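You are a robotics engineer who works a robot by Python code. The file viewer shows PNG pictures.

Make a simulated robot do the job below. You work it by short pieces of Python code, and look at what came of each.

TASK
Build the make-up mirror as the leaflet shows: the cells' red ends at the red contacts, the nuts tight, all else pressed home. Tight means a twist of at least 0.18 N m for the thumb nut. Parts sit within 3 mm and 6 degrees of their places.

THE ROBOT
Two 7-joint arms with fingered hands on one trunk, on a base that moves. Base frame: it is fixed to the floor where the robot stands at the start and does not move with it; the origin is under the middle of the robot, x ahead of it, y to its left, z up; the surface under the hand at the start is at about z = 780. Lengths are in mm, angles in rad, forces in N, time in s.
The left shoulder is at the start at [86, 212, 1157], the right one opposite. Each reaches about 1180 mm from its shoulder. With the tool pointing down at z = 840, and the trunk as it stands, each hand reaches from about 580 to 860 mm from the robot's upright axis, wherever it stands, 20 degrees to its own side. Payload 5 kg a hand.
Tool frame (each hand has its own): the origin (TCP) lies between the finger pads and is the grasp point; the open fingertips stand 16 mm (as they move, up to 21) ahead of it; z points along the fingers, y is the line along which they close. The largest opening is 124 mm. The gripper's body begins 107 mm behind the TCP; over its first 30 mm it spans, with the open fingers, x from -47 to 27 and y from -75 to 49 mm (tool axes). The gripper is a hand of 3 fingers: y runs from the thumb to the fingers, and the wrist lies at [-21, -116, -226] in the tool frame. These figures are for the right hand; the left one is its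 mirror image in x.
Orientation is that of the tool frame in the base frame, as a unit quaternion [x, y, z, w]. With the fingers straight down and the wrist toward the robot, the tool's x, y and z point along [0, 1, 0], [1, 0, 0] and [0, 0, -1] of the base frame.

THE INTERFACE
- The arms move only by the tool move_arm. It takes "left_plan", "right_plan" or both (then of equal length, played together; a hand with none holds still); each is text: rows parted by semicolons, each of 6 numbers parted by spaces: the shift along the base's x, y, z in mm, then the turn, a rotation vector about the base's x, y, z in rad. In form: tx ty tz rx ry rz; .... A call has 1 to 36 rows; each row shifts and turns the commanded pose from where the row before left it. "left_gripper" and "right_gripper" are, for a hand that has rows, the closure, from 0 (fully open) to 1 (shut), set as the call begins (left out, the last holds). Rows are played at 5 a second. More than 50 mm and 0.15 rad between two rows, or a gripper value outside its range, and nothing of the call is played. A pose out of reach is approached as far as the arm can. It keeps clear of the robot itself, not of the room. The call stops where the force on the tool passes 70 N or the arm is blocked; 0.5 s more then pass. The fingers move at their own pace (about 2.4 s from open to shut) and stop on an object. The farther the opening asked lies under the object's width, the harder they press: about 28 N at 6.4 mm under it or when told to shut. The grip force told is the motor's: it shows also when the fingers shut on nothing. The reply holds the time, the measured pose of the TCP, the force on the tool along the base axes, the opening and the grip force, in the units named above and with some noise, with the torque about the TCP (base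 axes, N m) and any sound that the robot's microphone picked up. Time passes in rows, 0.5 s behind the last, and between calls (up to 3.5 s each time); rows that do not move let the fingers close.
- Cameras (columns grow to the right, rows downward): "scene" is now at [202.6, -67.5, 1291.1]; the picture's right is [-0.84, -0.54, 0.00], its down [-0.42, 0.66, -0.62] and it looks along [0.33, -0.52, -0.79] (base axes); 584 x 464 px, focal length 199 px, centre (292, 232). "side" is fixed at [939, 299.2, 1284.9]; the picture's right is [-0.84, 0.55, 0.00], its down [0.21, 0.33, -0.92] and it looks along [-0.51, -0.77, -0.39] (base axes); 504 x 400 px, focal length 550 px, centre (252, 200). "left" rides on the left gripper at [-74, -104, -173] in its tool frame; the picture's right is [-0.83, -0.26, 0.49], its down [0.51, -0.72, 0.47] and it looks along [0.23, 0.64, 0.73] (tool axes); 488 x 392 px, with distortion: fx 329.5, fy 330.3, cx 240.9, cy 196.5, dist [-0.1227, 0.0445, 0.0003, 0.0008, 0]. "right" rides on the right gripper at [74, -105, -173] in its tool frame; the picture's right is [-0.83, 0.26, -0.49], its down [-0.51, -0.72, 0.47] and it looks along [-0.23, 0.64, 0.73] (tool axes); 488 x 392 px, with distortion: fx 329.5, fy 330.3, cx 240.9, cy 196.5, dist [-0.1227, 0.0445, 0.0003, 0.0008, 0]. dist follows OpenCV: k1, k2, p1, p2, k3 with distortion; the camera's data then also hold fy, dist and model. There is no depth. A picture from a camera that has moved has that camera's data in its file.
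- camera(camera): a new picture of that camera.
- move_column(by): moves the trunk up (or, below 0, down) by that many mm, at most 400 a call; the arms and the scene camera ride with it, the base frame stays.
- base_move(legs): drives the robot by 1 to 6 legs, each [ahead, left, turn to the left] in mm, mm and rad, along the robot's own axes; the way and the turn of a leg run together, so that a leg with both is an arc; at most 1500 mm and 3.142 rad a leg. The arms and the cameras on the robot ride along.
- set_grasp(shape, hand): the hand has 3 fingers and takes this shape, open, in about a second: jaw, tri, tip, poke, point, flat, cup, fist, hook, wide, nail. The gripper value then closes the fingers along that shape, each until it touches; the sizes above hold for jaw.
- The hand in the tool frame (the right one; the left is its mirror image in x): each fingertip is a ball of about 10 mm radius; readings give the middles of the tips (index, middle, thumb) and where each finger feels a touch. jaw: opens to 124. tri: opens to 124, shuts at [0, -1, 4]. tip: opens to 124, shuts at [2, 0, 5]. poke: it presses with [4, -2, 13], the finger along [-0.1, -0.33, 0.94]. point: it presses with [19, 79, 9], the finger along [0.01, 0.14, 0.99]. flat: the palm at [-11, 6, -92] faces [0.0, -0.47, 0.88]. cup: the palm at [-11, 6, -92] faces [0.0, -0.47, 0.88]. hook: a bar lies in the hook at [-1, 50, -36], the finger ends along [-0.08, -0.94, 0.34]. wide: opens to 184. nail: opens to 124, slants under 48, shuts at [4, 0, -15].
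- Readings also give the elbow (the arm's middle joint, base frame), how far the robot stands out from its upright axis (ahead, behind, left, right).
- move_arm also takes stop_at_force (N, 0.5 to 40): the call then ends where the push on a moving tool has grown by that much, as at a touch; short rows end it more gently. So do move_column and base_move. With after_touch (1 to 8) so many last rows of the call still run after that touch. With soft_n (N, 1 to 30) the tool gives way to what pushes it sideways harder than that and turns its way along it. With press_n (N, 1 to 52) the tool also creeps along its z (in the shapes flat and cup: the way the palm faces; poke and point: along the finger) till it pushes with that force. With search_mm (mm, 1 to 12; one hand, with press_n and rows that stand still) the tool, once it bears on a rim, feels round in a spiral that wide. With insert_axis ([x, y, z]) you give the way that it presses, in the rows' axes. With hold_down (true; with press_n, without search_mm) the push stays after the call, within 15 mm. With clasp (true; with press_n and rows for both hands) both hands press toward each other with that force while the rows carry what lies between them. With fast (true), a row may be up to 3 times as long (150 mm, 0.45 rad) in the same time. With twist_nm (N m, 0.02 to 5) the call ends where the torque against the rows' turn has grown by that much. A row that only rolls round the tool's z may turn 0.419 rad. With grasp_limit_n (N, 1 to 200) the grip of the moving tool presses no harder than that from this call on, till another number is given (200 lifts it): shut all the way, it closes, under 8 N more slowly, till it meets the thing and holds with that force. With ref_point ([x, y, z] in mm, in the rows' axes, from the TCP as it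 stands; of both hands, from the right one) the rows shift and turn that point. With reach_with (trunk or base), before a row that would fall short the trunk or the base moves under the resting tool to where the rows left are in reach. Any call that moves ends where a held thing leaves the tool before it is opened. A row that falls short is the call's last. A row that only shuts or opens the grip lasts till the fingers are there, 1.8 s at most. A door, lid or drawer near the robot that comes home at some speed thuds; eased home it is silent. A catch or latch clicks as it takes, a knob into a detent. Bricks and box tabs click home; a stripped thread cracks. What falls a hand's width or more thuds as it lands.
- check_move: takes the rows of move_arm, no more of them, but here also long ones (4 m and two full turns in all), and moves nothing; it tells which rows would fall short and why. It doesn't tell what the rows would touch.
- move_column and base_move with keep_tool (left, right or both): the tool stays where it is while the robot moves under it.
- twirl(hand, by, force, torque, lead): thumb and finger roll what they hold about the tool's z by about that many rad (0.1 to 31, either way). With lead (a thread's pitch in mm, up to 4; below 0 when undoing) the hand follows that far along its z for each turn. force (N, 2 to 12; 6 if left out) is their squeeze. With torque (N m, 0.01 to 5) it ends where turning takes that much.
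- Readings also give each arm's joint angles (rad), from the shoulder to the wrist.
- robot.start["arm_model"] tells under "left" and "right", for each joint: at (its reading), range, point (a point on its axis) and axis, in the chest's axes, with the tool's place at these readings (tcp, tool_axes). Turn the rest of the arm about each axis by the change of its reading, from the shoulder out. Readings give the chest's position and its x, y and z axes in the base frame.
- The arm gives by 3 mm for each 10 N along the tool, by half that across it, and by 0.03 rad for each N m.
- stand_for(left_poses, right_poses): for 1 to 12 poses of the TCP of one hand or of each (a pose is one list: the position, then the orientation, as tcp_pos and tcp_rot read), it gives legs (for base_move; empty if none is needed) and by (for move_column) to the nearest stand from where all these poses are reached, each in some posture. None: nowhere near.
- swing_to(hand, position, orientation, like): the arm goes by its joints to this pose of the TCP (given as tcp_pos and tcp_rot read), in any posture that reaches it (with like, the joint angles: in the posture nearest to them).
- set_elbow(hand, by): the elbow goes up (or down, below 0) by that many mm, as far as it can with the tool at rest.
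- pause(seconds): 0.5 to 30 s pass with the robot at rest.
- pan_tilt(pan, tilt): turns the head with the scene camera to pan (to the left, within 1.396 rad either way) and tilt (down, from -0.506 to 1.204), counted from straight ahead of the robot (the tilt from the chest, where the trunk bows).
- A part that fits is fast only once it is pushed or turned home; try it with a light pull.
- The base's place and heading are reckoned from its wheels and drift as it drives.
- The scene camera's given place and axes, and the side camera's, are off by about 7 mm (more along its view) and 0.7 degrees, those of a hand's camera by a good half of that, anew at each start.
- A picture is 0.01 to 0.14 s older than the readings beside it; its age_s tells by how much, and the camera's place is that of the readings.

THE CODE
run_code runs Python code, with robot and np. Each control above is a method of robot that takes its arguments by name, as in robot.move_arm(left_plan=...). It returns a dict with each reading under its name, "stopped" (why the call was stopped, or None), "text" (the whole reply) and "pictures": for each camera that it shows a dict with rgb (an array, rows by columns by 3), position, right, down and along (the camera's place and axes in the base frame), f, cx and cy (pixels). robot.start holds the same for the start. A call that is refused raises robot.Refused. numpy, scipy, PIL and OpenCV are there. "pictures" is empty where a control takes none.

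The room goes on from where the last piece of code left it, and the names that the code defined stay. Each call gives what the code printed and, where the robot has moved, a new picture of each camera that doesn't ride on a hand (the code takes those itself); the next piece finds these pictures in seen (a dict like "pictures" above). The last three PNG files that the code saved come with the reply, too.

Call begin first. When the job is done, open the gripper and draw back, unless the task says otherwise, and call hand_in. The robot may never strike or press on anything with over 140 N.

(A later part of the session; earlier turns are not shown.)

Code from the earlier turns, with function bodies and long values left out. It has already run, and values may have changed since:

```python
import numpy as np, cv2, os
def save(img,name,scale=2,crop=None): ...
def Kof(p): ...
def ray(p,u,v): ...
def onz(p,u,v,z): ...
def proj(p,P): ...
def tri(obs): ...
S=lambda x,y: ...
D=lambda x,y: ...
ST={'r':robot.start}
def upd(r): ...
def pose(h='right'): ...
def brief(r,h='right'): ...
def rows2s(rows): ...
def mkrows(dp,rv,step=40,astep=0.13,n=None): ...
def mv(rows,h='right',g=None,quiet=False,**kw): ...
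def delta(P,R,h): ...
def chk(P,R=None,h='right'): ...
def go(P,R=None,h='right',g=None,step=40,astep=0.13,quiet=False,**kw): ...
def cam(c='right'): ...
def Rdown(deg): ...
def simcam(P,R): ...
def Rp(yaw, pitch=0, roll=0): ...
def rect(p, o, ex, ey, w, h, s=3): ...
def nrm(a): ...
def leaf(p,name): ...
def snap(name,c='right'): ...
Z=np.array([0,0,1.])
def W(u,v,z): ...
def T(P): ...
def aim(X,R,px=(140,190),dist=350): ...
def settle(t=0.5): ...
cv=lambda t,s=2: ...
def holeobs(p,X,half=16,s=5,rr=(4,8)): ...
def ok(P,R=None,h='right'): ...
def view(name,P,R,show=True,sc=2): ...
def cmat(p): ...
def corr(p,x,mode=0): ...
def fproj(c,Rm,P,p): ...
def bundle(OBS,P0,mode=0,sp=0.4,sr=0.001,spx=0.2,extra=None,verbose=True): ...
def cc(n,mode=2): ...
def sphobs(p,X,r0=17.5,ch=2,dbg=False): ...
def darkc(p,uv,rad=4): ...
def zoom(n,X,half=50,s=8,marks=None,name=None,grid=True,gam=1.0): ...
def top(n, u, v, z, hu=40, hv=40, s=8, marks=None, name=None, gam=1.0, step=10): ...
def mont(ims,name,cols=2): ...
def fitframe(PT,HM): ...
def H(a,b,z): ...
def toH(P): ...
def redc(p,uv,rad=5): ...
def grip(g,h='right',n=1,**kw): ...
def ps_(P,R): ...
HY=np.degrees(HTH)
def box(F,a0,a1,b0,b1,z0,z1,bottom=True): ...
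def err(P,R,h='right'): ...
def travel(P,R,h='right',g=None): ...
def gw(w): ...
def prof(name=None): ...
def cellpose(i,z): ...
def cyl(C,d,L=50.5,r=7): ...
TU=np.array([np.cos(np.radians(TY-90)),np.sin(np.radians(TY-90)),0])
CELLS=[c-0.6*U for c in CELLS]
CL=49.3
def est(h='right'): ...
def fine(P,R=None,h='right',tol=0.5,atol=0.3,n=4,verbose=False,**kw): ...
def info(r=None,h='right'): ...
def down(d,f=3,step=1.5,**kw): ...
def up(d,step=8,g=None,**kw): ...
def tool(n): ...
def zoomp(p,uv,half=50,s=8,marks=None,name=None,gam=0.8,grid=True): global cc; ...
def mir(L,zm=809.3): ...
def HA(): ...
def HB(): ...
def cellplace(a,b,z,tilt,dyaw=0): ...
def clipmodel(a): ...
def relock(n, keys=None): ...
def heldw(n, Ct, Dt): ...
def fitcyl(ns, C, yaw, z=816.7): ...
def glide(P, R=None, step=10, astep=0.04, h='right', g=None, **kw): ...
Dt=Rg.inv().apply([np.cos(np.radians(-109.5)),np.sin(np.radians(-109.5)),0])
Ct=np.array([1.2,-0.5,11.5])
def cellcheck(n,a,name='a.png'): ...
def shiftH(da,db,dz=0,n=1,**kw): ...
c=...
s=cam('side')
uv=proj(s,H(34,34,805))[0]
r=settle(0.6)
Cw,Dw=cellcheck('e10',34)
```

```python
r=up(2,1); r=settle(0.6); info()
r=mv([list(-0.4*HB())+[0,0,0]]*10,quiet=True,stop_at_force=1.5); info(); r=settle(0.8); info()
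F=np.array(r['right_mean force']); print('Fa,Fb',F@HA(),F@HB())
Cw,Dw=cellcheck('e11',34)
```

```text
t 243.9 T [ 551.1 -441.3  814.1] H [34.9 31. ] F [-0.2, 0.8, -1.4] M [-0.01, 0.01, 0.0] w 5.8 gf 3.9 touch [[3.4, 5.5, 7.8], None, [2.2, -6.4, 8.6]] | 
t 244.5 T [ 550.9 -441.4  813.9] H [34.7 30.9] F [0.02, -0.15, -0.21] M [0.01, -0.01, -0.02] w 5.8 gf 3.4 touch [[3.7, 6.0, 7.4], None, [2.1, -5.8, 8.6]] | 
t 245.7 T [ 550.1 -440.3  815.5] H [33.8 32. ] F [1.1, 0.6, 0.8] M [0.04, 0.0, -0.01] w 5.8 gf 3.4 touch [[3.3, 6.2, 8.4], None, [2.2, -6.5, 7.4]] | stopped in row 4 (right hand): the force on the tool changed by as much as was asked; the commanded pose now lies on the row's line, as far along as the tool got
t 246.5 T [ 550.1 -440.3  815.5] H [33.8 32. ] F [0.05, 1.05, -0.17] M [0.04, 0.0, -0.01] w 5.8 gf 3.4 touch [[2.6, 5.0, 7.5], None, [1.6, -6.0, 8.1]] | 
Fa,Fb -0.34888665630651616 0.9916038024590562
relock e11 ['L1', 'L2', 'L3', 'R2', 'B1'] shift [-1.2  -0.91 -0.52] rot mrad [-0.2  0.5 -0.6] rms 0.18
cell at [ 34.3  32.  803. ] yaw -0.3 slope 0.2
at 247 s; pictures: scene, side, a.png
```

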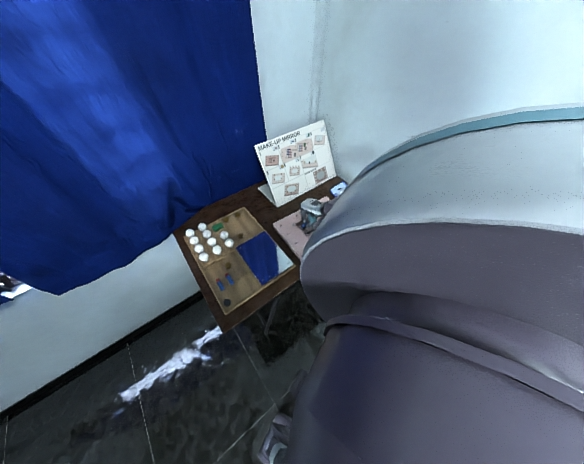

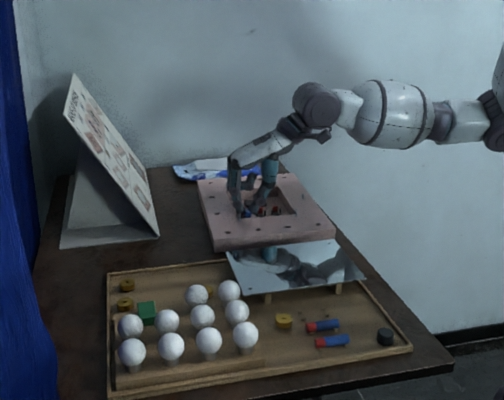

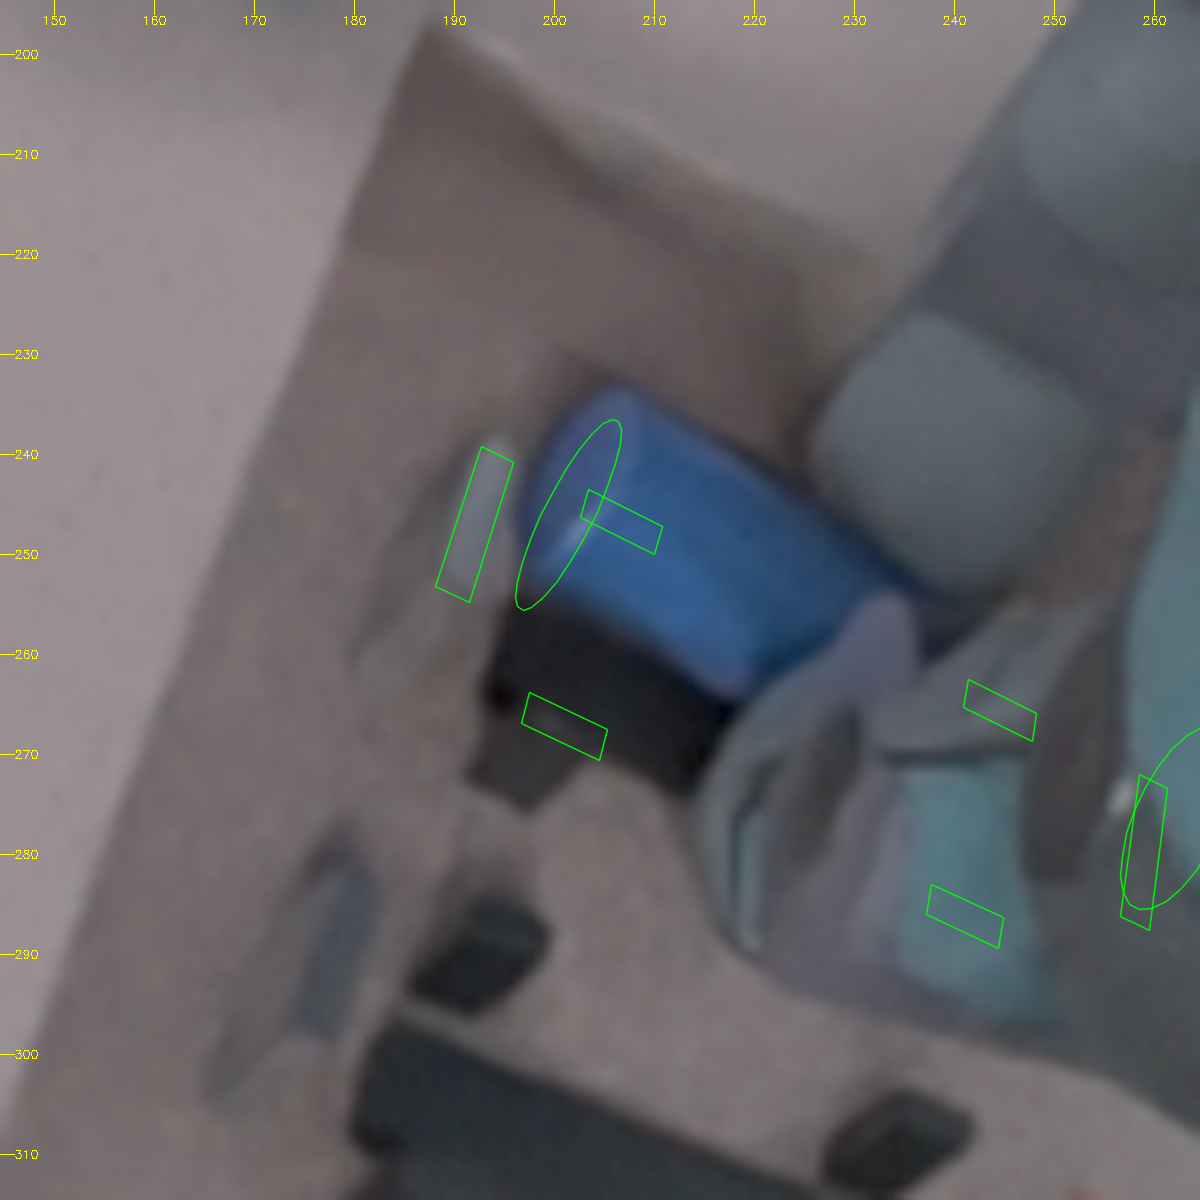

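```python
r=mv([list(-0.04*HB()-0.7*Z)+[0,0,0]]*14,quiet=True,stop_at_force=5); info(); r=settle(0.8); info()
F=np.array(r['right_mean force']); print('Fa,Fb',F@HA(),F@HB())
Cw,Dw=cellcheck('e12',34)
```

```text
t 248.7 T [ 548.8 -440.9  811.5] H [32.6 31.4] F [0.5, -0.5, 1.6] M [0.04, -0.02, -0.01] w 5.8 gf 3.3 touch [[3.3, 6.0, 8.2], None, [2.0, -6.0, 8.2]] | stopped in row 8 (right hand): the force on the tool changed by as much as was asked; the commanded pose now lies on the row's line, as far along as the tool got
t 249.5 T [ 548.9 -440.9  811.5] H [32.7 31.4] F [-0.18, -0.25, 1.7] M [-0.02, 0.0, -0.01] w 5.8 gf 3.3 touch [[3.1, 6.3, 8.5], None, [1.7, -5.4, 8.3]] | 
Fa,Fb -0.07266546963511698 -0.29936554498256457
relock e12 ['L1', 'L2', 'L3', 'B1'] shift [-0.41 -0.13  0.81] rot mrad [ 0.3 -0.2 -1.6] rms 0.15
cell at [ 33.7  32.4 800.8] yaw -0.3 slope 0.1
at 250 s; pictures: scene, side, a.png
```

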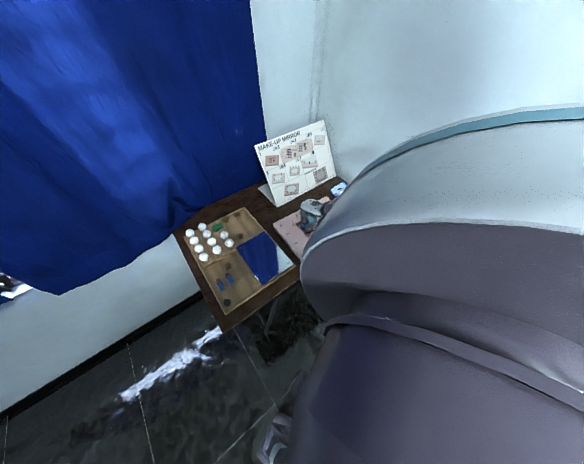

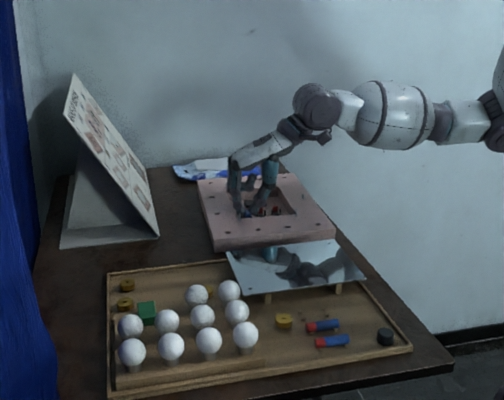

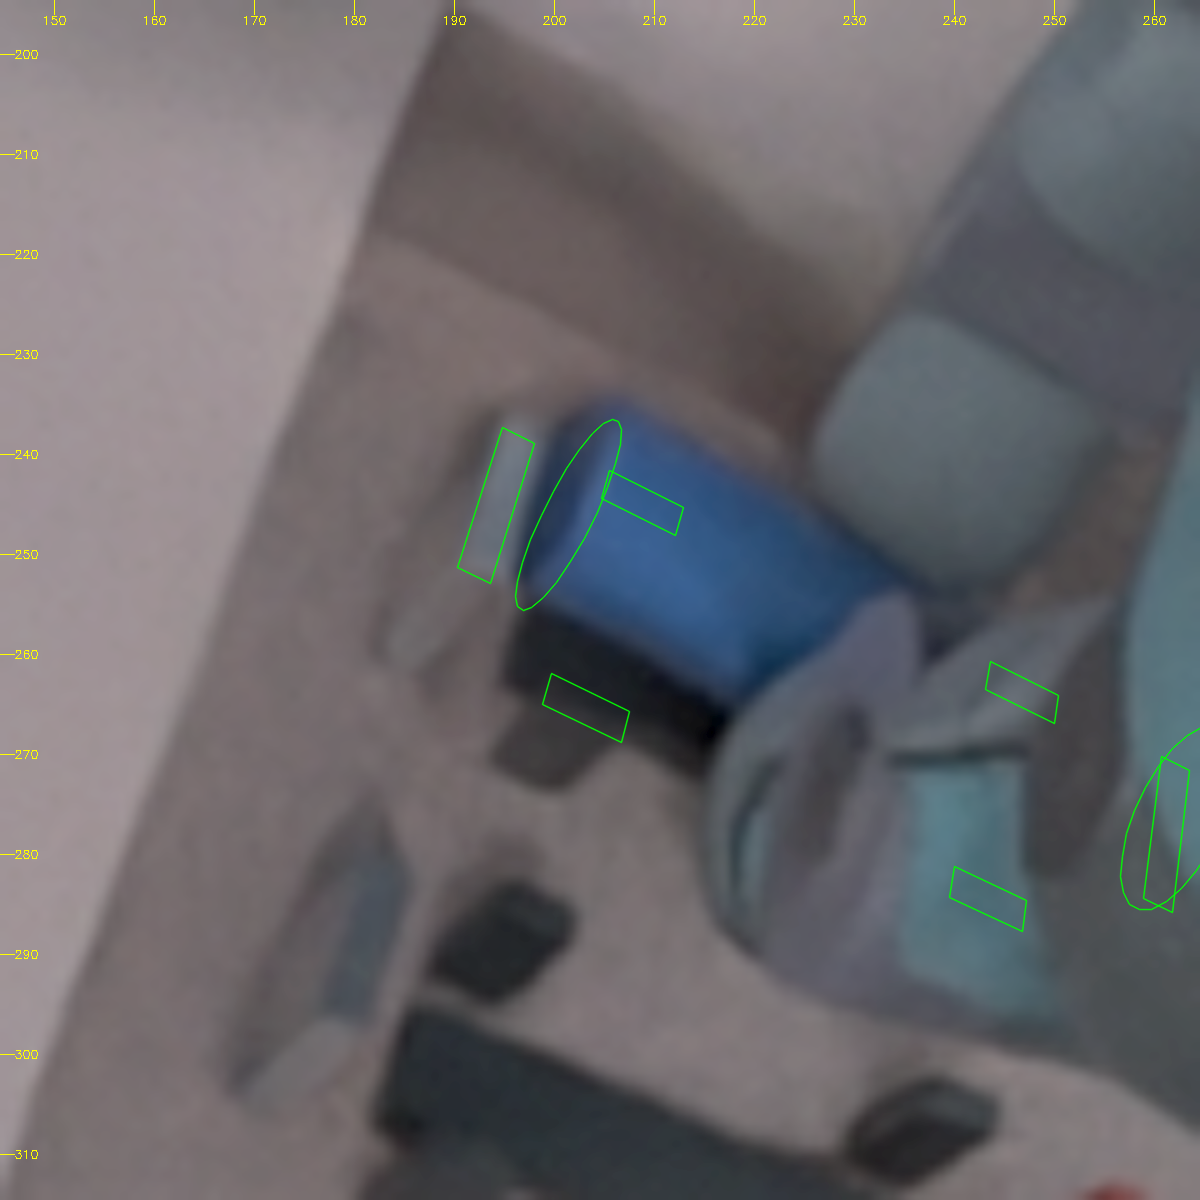

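```python
def wrench(n=6):
    Fs=[];Ms=[]
    for i in range(n):
        r=settle(0.5); Fs.append(r['right_mean force']); Ms.append(r['right_moment'])
    F=np.mean(Fs,0);M=np.mean(Ms,0); A=np.array([HA(),HB(),Z]); F=A@F;M=A@M
    print('F(H)',F.round(2),'M(H)',M.round(3),'lever a,b',np.round([-M[1]/F[2]*1000,M[0]/F[2]*1000],1)); return F,M
r=mv([[0,0,-0.6,0,0,0]]*4+[[0]*6],quiet=True); info()
wrench(4); info()
Cw,Dw=cellcheck('e13',34)
```

```text
t 250.6 T [ 548.8 -440.8  811. ] H [32.5 31.5] F [0.3, 0.0, 4.8] M [0.01, -0.02, -0.01] w 5.8 gf 2.8 touch [[2.8, 5.5, 8.3], None, [2.0, -6.5, 7.8]] | 
F(H) [-0.01 -0.38  4.04] M(H) [-0.003 -0.007 -0.005] lever a,b [ 1.6 -0.7]
t 252.7 T [ 548.8 -440.8  811.1] H [32.5 31.5] F [-0.17, -0.66, 4.1] M [0.02, -0.02, 0.0] w 5.8 gf 3.5 touch [[3.3, 6.3, 8.0], None, [2.4, -5.7, 7.9]] | 
relock e13 ['L1', 'L2', 'L3', 'B1'] shift [-0.4  -0.09  0.65] rot mrad [ 0.2 -0.  -1.4] rms 0.15
cell at [ 33.6  32.6 800.2] yaw -0.3 slope 0.1
at 253 s; pictures: scene, side, a.png
```

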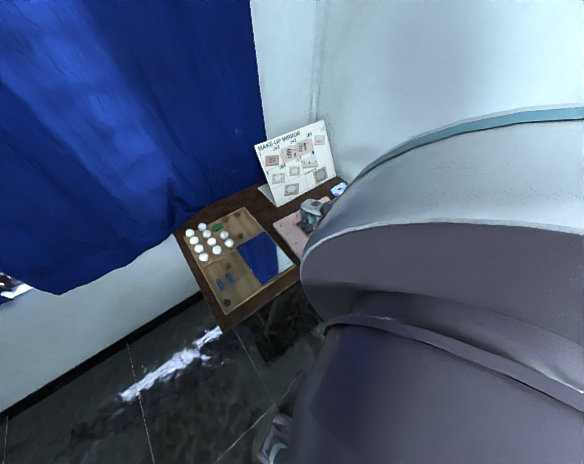

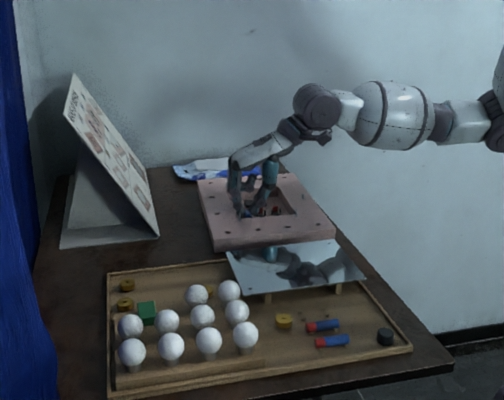

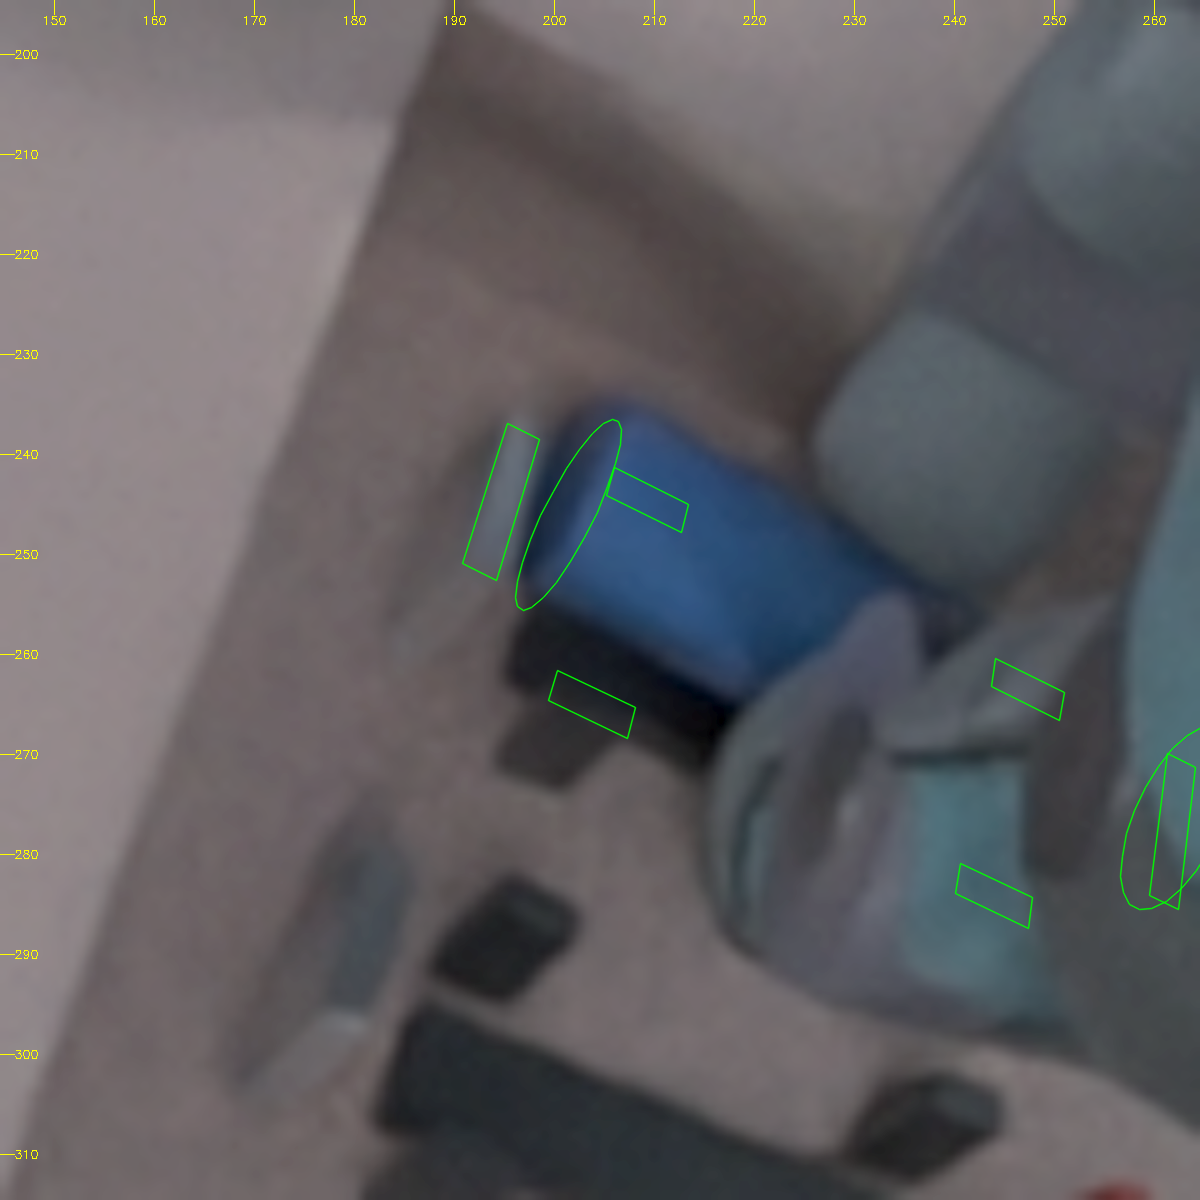

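```python
for i in range(5):
    r=mv([[0,0,-0.6,0,0,0]]*3+[[0]*6]*2,quiet=True); info()
    if r['stopped'] or r['right_mean force'][2]>13 or 'click' in r['text']: break
print(r['right_fingertips'])
Cw,Dw=cellcheck('e14',34)
```

```text
t 253.7 T [ 548.7 -441.3  809.8] H [32.5 30.9] F [0.22, 1.78, 6.72] M [0.04, -0.02, 0.01] w 5.5 gf 3.8 touch [[3.3, 6.0, 7.4], None, [1.8, -6.6, 6.5]] | 
t 254.8 T [ 549.6 -440.7  808.8] H [33.4 31.6] F [-1.6, 1.42, 5.89] M [0.01, 0.02, -0.02] w 5.5 gf 3.4 touch [[3.6, 6.6, 8.1], None, [2.3, -5.6, 6.6]] | 
t 255.9 T [ 549.3 -440.9  807.5] H [33.1 31.4] F [-1.29, 0.3, 6.28] M [0.0, 0.01, -0.02] w 5.6 gf 3.4 touch [[2.7, 5.1, 8.3], None, [0.9, -5.4, 7.1]] | heard: snap
t 257.0 T [ 549.1 -441.6  806.3] H [32.9 30.6] F [-1.35, 1.72, 7.3] M [-0.02, 0.02, 0.03] w 5.6 gf 3.9 touch [[2.6, 5.9, 8.1], None, [0.3, -5.7, 6.9]] | 
t 258.1 T [ 548.8 -439.8  805.4] H [32.6 32.5] F [-1.71, 1.95, 9.68] M [0.03, 0.01, -0.01] w 5.8 gf 2.9 touch [[3.3, 5.9, 7.2], None, [0.8, -5.9, 7.0]] | 
[[3.7, 13.1, 6.4], [-12.1, -3.2, -65.5], [1.2, -13.8, 3.8]]
relock e14 ['L1', 'L2', 'L3'] shift [-0.67 -0.36  0.08] rot mrad [ 0.  -0.  -0.9] rms 0.13
cell at [ 33.7  32.6 793.8] yaw -0.3 slope 0.1
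at 258 s; pictures: scene, side, a.png
```

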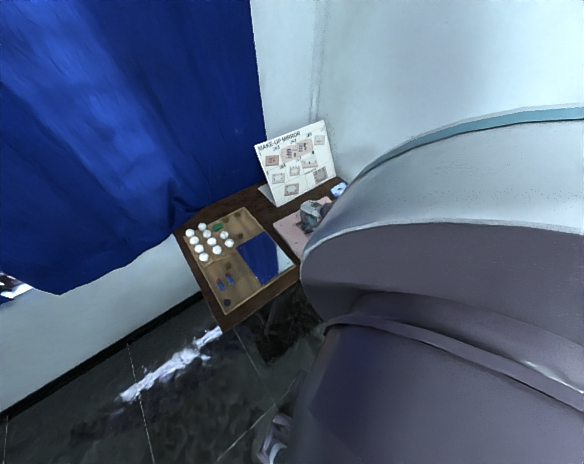

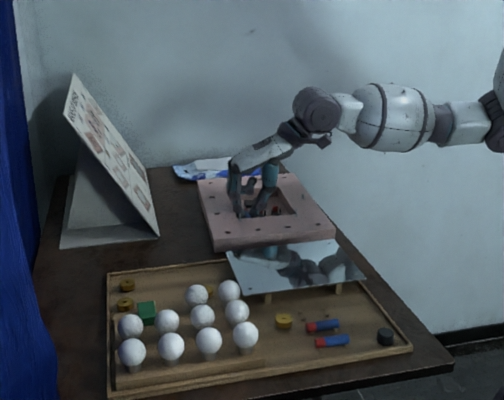

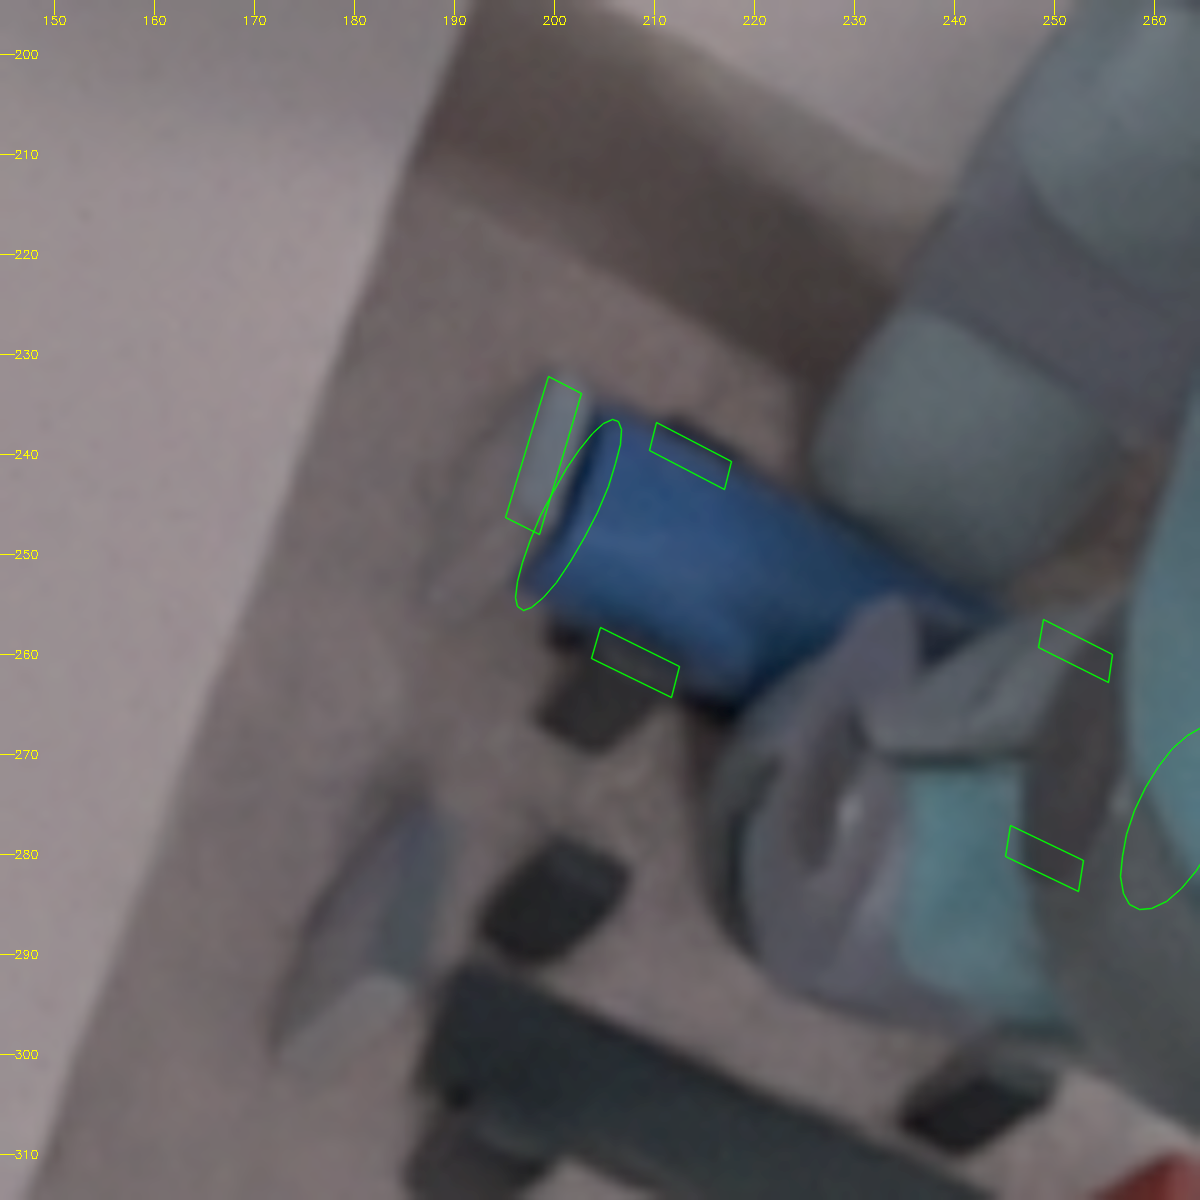

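```python
r=mv([[0,0,0.8,0,0,0]]*4+[[0]*6],quiet=True); info()
r=grip(gw(14),n=2); info()
r=mv([list(-0.3*HA()+3*Z)+[0,0,0]]*5,quiet=True,stop_at_force=8); info()
r=up(30); 
view('f1',H(20,-15,860),Rp(HY),show=False); relock('f1')
zoom('f1',H(10,34,793),75,8,marks=cyl(H(34,33.5,793),HB(),CL),name='a.png',gam=0.7)
```

```text
t 259.2 T [ 549.7 -441.6  805.1] H [33.5 30.7] F [-0.5, 1.9, 5.6] M [0.02, -0.01, 0.0] w 5.8 gf 4.2 touch [[3.3, 5.6, 7.3], None, [0.6, -6.0, 6.8]] | 
t 261.6 T [ 548.3 -441.3  806.1] H [32.1 31. ] F [-1.25, 0.62, 0.39] M [0.0, -0.05, 0.01] w 13.5 gf 0.1 touch [[4.1, 29.7, 0.2], None, None] | 
t 263.1 T [ 547.4 -440.6  817.1] H [31.2 31.7] F [-0.2, 0.4, -0.4] M [-0.05, -0.03, 0.01] w 12.4 gf 0.2 touch None | 
t 264.4 T [ 546.9 -440.7  848.6] H [30.7 31.5] F [0.7, -0.7, 0.3] M [0.01, 0.01, 0.0] w 13.0 gf 0.0 touch None | 
f1 [ 534.8 -488.5  860.3] elbow [ -17. -507. 1016.] None
relock f1 ['L2', 'L3', 'R2', 'B1'] shift [-0.42 -0.28 -0.49] rot mrad [ 0.3 -0.  -0.4] rms 0.06
at 266 s; pictures: scene, side, a.png
```

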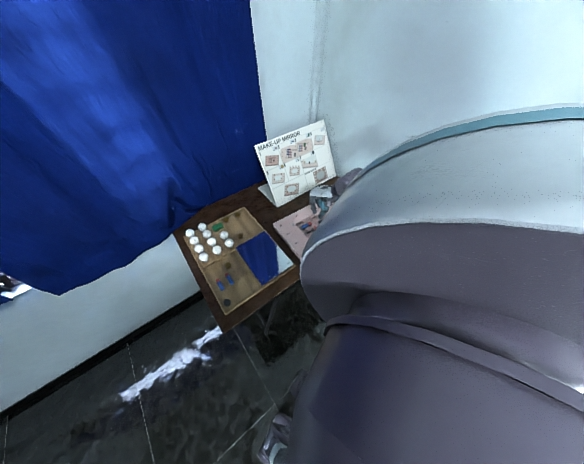

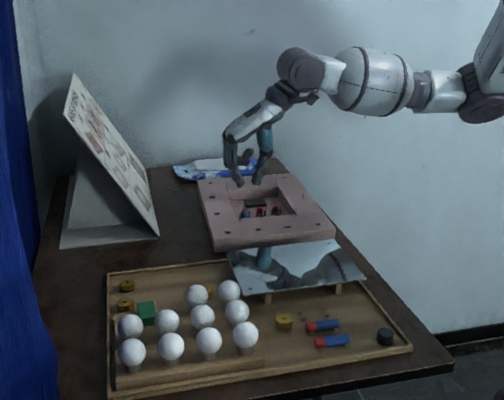

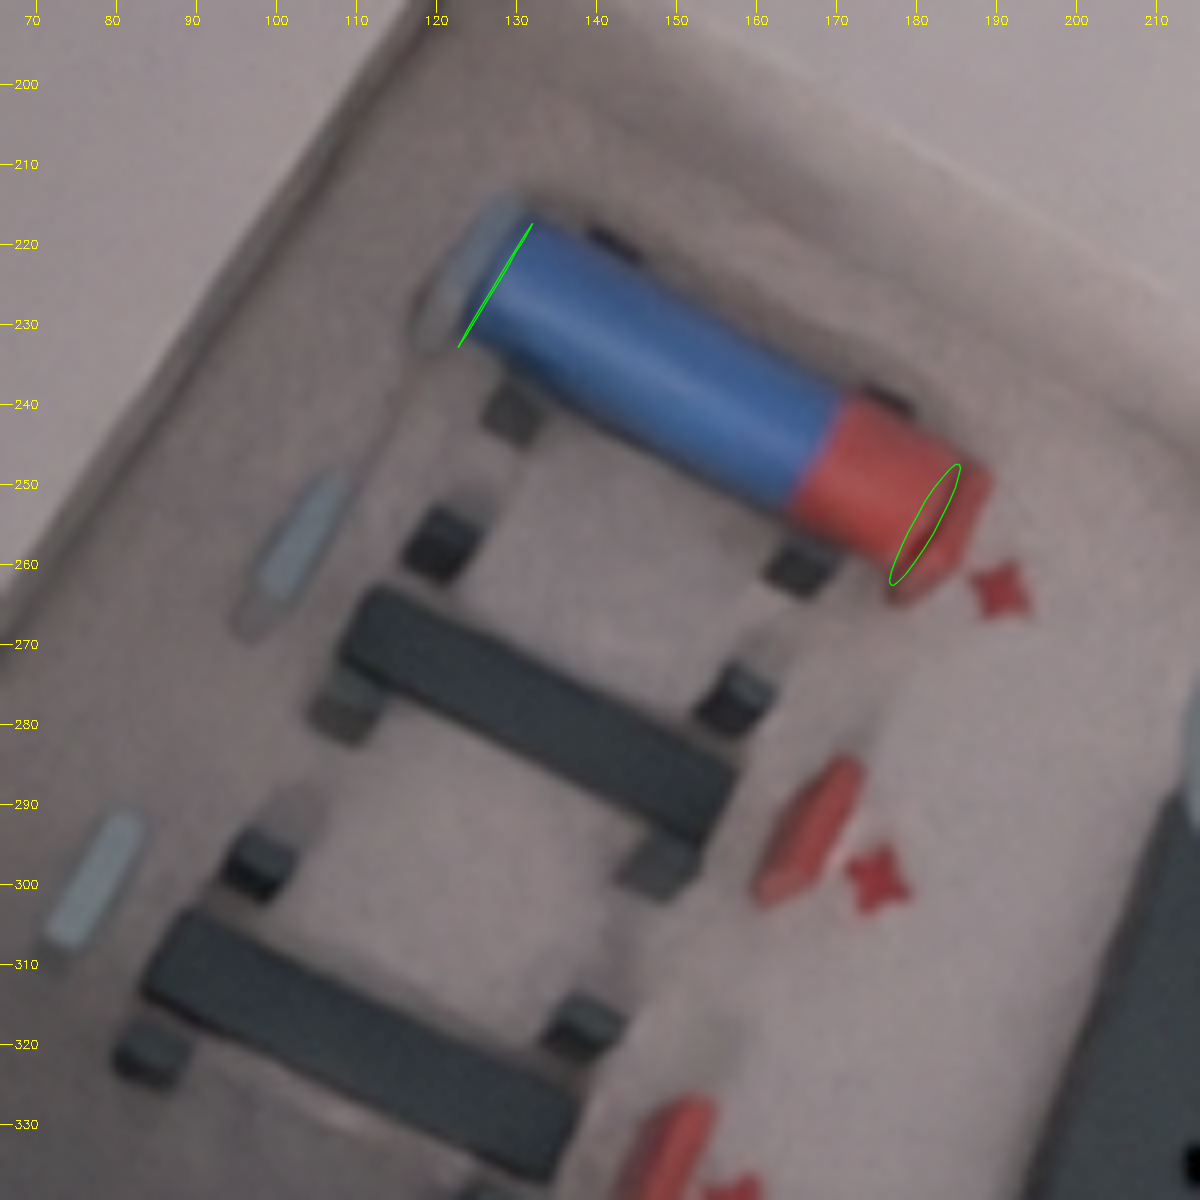

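```python
def J(r=None): 
    r=r or ST['r']; print('   J',r['right_joint angles'],'elbow',T(r['right_elbow']).round())
grip(gw(21),n=1)
r=glide(H(0,34,850),Rp(HY-3),step=25,astep=0.1); J()
r=glide(W(522,-300,850),Rp(0),step=25,astep=0.1); J()
r=glide(W(524,-170,850),Rp(35),step=25,astep=0.1); J()
r=glide(*cellpose(1,850),step=25,astep=0.1); J()
r=glide(*cellpose(1,820),step=10); J()
print(fine(*cellpose(1,815),n=3,tol=0.6))
snap('g0'); zoom('g0',(215,240),75,8,marks=sum([cyl(c,TU,CL) for c in CELLS[1:]],[]),name='a.png',gam=0.7)
```

```text
t 268.0 T [ 515.8 -435.7  851. ] H [-0.6 35.4] F [0.1, 0.0, 0.0] M [0.02, -0.02, 0.05] w 17.6 gf 0.2 touch None | 
   J [-0.393, 0.433, 0.681, 2.187, 0.569, -1.187, 0.218] elbow [ -35. -474.  991.]
t 270.2 T [ 521.5 -300.4  850. ] H [  0.1 170.8] F [0.0, -0.5, 0.1] M [0.0, 0.03, 0.0] w 17.7 gf 0.1 touch None | 
   J [-0.354, 0.541, 0.457, 2.251, 0.681, -1.152, 0.031] elbow [   7. -499. 1003.]
t 272.6 T [ 523.5 -169.5  850. ] H [ -2.7 301.7] F [0.2, -0.2, 0.3] M [0.04, 0.0, -0.02] w 17.7 gf 0.1 touch None | 
   J [-0.164, 0.754, 0.14, 2.201, 0.948, -1.133, -0.307] elbow [ 122. -532. 1026.]
t 274.7 T [527.2 -38.4 849.3] H [ -3.8 432.8] F [0.0, -0.5, -0.2] M [0.03, 0.0, 0.0] w 17.7 gf 0.0 touch None | 
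   J [0.241, 0.754, -0.258, 2.072, 1.152, -1.271, -0.665] elbow [ 247. -477. 1005.]
t 276.0 T [524.7 -39.1 820.9] H [ -6.3 432. ] F [-0.4, 0.4, 0.8] M [-0.03, 0.01, 0.0] w 17.7 gf 0.0 touch None | 
   J [0.222, 0.74, -0.281, 2.035, 1.124, -1.23, -0.702] elbow [ 236. -476.  998.]
(array([ 0.04, -0.23,  0.38]), array([ 0.25, -0.3 ,  0.03]))
at 278 s; pictures: scene, side, a.png
```

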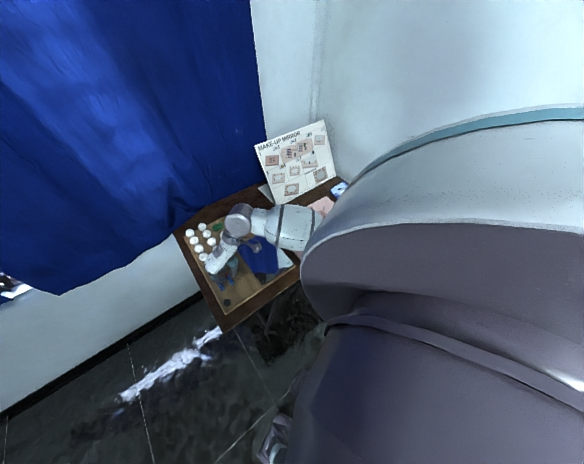

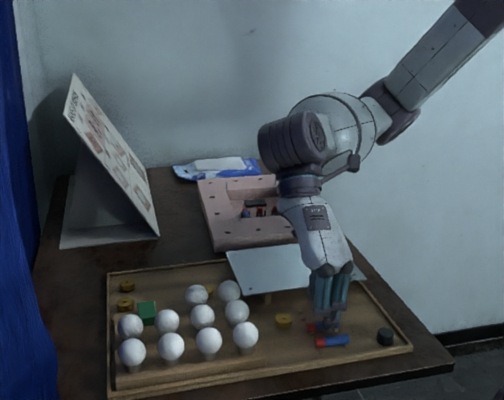

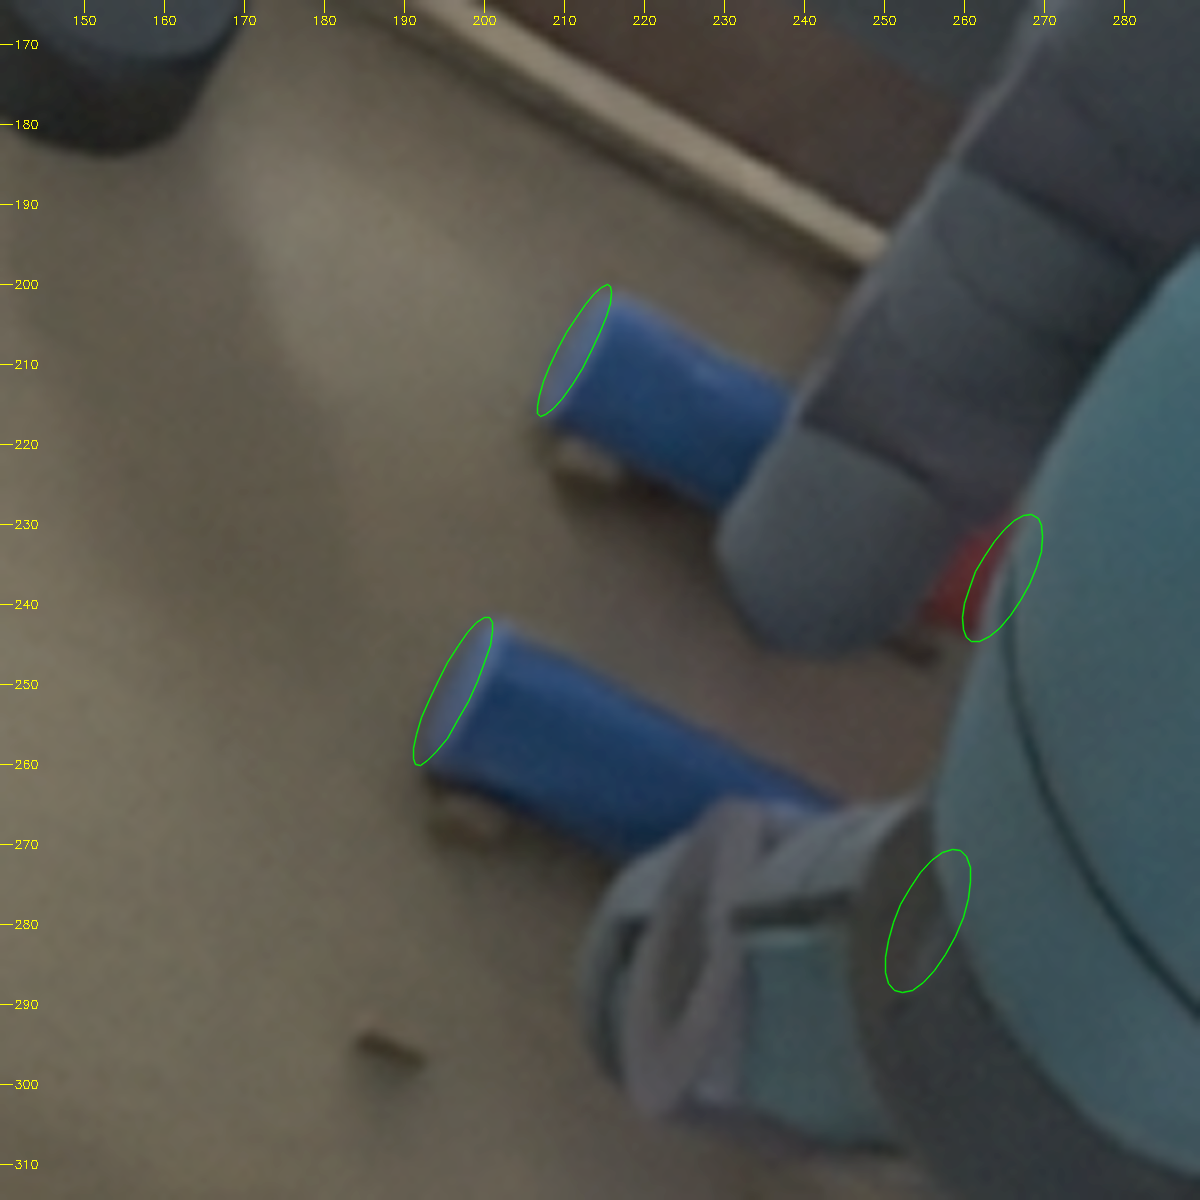

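```python
def pickcell(i):
    global Ct,Dt
    r=down(14,2.5,step=1)
    t,_=est(); P,R=cellpose(i,803.5); print('err',T(P-t).round(1))
    r=grip(1,n=5,grasp_limit_n=3.5); info(); print(r['right_fingertips'])
    Pg,Rg=est(); Ct=Rg.inv().apply(CELLS[i]-Pg); Dt=Rg.inv().apply(TU); print('Ct',Ct)
    r=up(7,1.5); r=settle(); info(); print(r['right_fingertips'])
    snap('g1'); zoomp(tool('g1'),(220,255),45,10,marks=cyl(Ct,Dt,CL),name='a.png')
grip(gw(20),n=2)
pickcell(1)
```

```text
t 282.0 T [525.2 -38.  803.3] H [ -5.9 433.2] F [-0.1, -0.4, 0.4] M [-0.01, 0.01, 0.02] w 17.9 gf 0.1 touch [[5.9, 21.4, 17.5], None, None] | stopped in row 14 (right hand): the force on the tool changed by as much as was asked; the commanded pose now lies on the row's line, as far along as the tool got
err [ 1.   0.5 -0.2]
t 283.8 T [525.2 -38.  803.3] H [ -5.9 433.2] F [-0.04, 0.25, 0.45] M [-0.03, -0.03, 0.02] w 7.6 gf 3.6 touch [[3.4, 8.0, 9.1], None, [1.4, -5.9, 6.6]] | 
[[3.5, 14.1, 4.9], [-12.2, -4.1, -65.4], [-0.2, -13.7, 4.2]]
Ct [ 0.083  0.575 10.717]
t 285.0 T [525.3 -38.  811.6] H [ -5.7 433.1] F [0.0, 0.2, -1.0] M [0.03, 0.0, -0.04] w 7.7 gf 3.8 touch [[2.6, 6.4, 6.6], None, [0.4, -6.3, 6.8]] | 
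t 285.5 T [525.3 -38.  811.4] H [ -5.7 433.1] F [-0.12, 0.2, -0.39] M [0.01, -0.01, -0.01] w 7.7 gf 4.1 touch [[2.2, 6.7, 6.2], None, [1.5, -6.4, 7.0]] | 
[[3.5, 14.1, 4.9], [-12.2, -4.1, -65.4], [-0.2, -13.7, 4.2]]
at 286 s; pictures: scene, side, a.png
```

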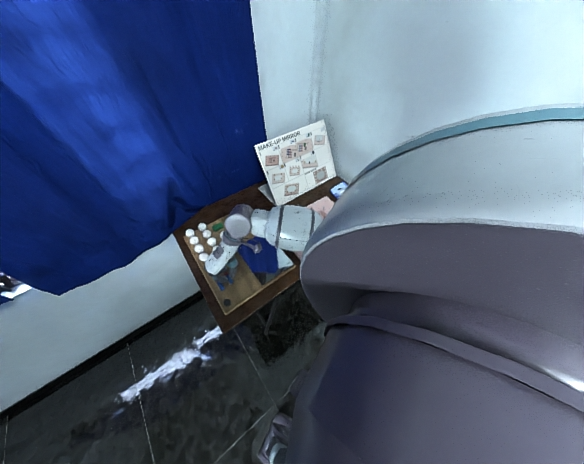

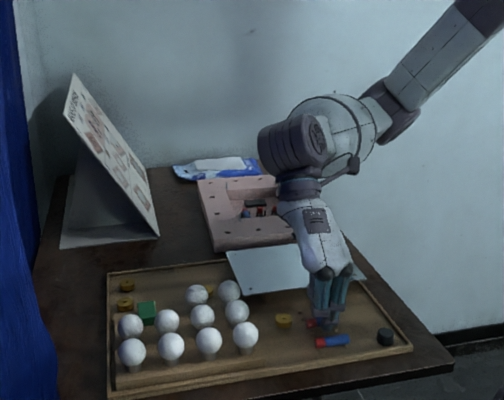

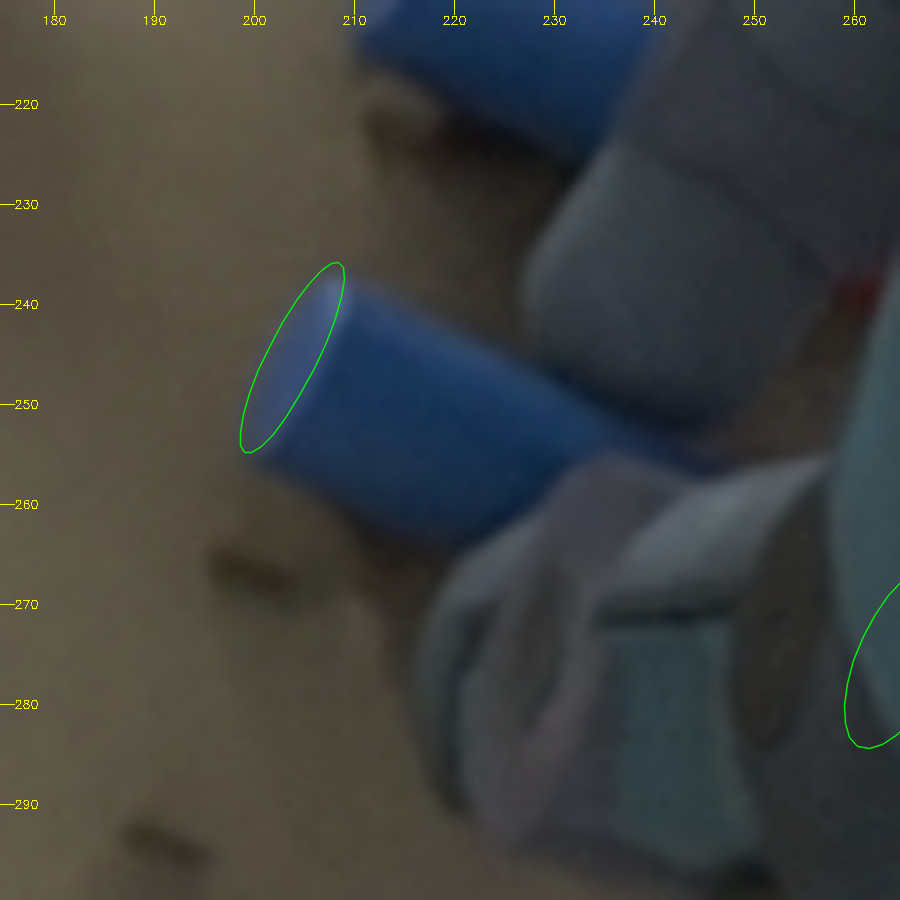

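```python
Ct=np.array([-0.2,0.2,10.8])
def must(r):
    if r['stopped']: raise RuntimeError(r['stopped'])
    return r
def carrycell(a,tilt):
    p,R=pose()
    must(glide([p[0],p[1],837],None,step=6))
    must(glide(W(521,-300,837),Rp(0),step=12,astep=0.055)); J()
    must(glide(*cellplace(0,34,827,0),step=12,astep=0.04)); J()
    must(glide(*cellplace(a,33.5,816,tilt),step=5,astep=0.03))
    must(glide(*cellplace(a,33.5,809,tilt),step=2.5,stop_at_force=3))
carrycell(0,0)
Cw,Dw=cellcheck('g2',0)
```

```text
t 287.2 T [525.8 -37.5 836. ] H [ -5.2 433.6] F [-0.7, -0.2, 0.0] M [0.02, 0.0, -0.02] w 7.7 gf 3.1 touch [[2.3, 7.3, 7.0], None, [0.9, -6.1, 5.9]] | 
t 292.3 T [ 520.1 -301.3  835.5] H [ -1.2 169.8] F [-0.1, 0.0, 0.0] M [0.01, 0.04, -0.01] w 7.7 gf 3.6 touch [[2.2, 7.6, 6.6], None, [1.0, -6.1, 7.3]] | 
   J [-0.377, 0.56, 0.433, 2.231, 0.668, -1.101, 0.056] elbow [   4. -506. 1013.]
t 295.4 T [ 516.6 -436.4  838.9] H [ 0.3 34.7] F [-0.2, 0.2, -0.2] M [0.01, -0.03, 0.01] w 7.5 gf 3.5 touch [[1.5, 6.7, 6.8], None, [0.7, -6.3, 7.1]] | 
   J [-0.414, 0.447, 0.656, 2.168, 0.559, -1.147, 0.236] elbow [ -37. -480.  998.]
t 296.7 T [ 515.2 -436.3  826.2] H [-1.2 34.7] F [1.4, 0.1, -0.6] M [0.05, -0.01, 0.03] w 7.5 gf 3.7 touch [[2.0, 7.3, 7.4], None, [1.3, -5.7, 7.1]] | 
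t 298.1 T [ 517.2 -438.   820.2] H [ 0.9 33.1] F [0.8, -0.1, 0.6] M [0.02, 0.0, -0.02] w 6.9 gf 3.3 touch [[2.1, 7.0, 7.2], None, [1.1, -5.9, 7.1]] | 
relock g2 ['L1', 'L2', 'L3', 'R1', 'B1'] shift [-1.28 -0.04 -0.2 ] rot mrad [-0.   0.5 -0.6] rms 0.12
cell at [  0.3  33.1 809.4] yaw 0.0 slope 0.0
at 298 s; pictures: scene, side, a.png
```

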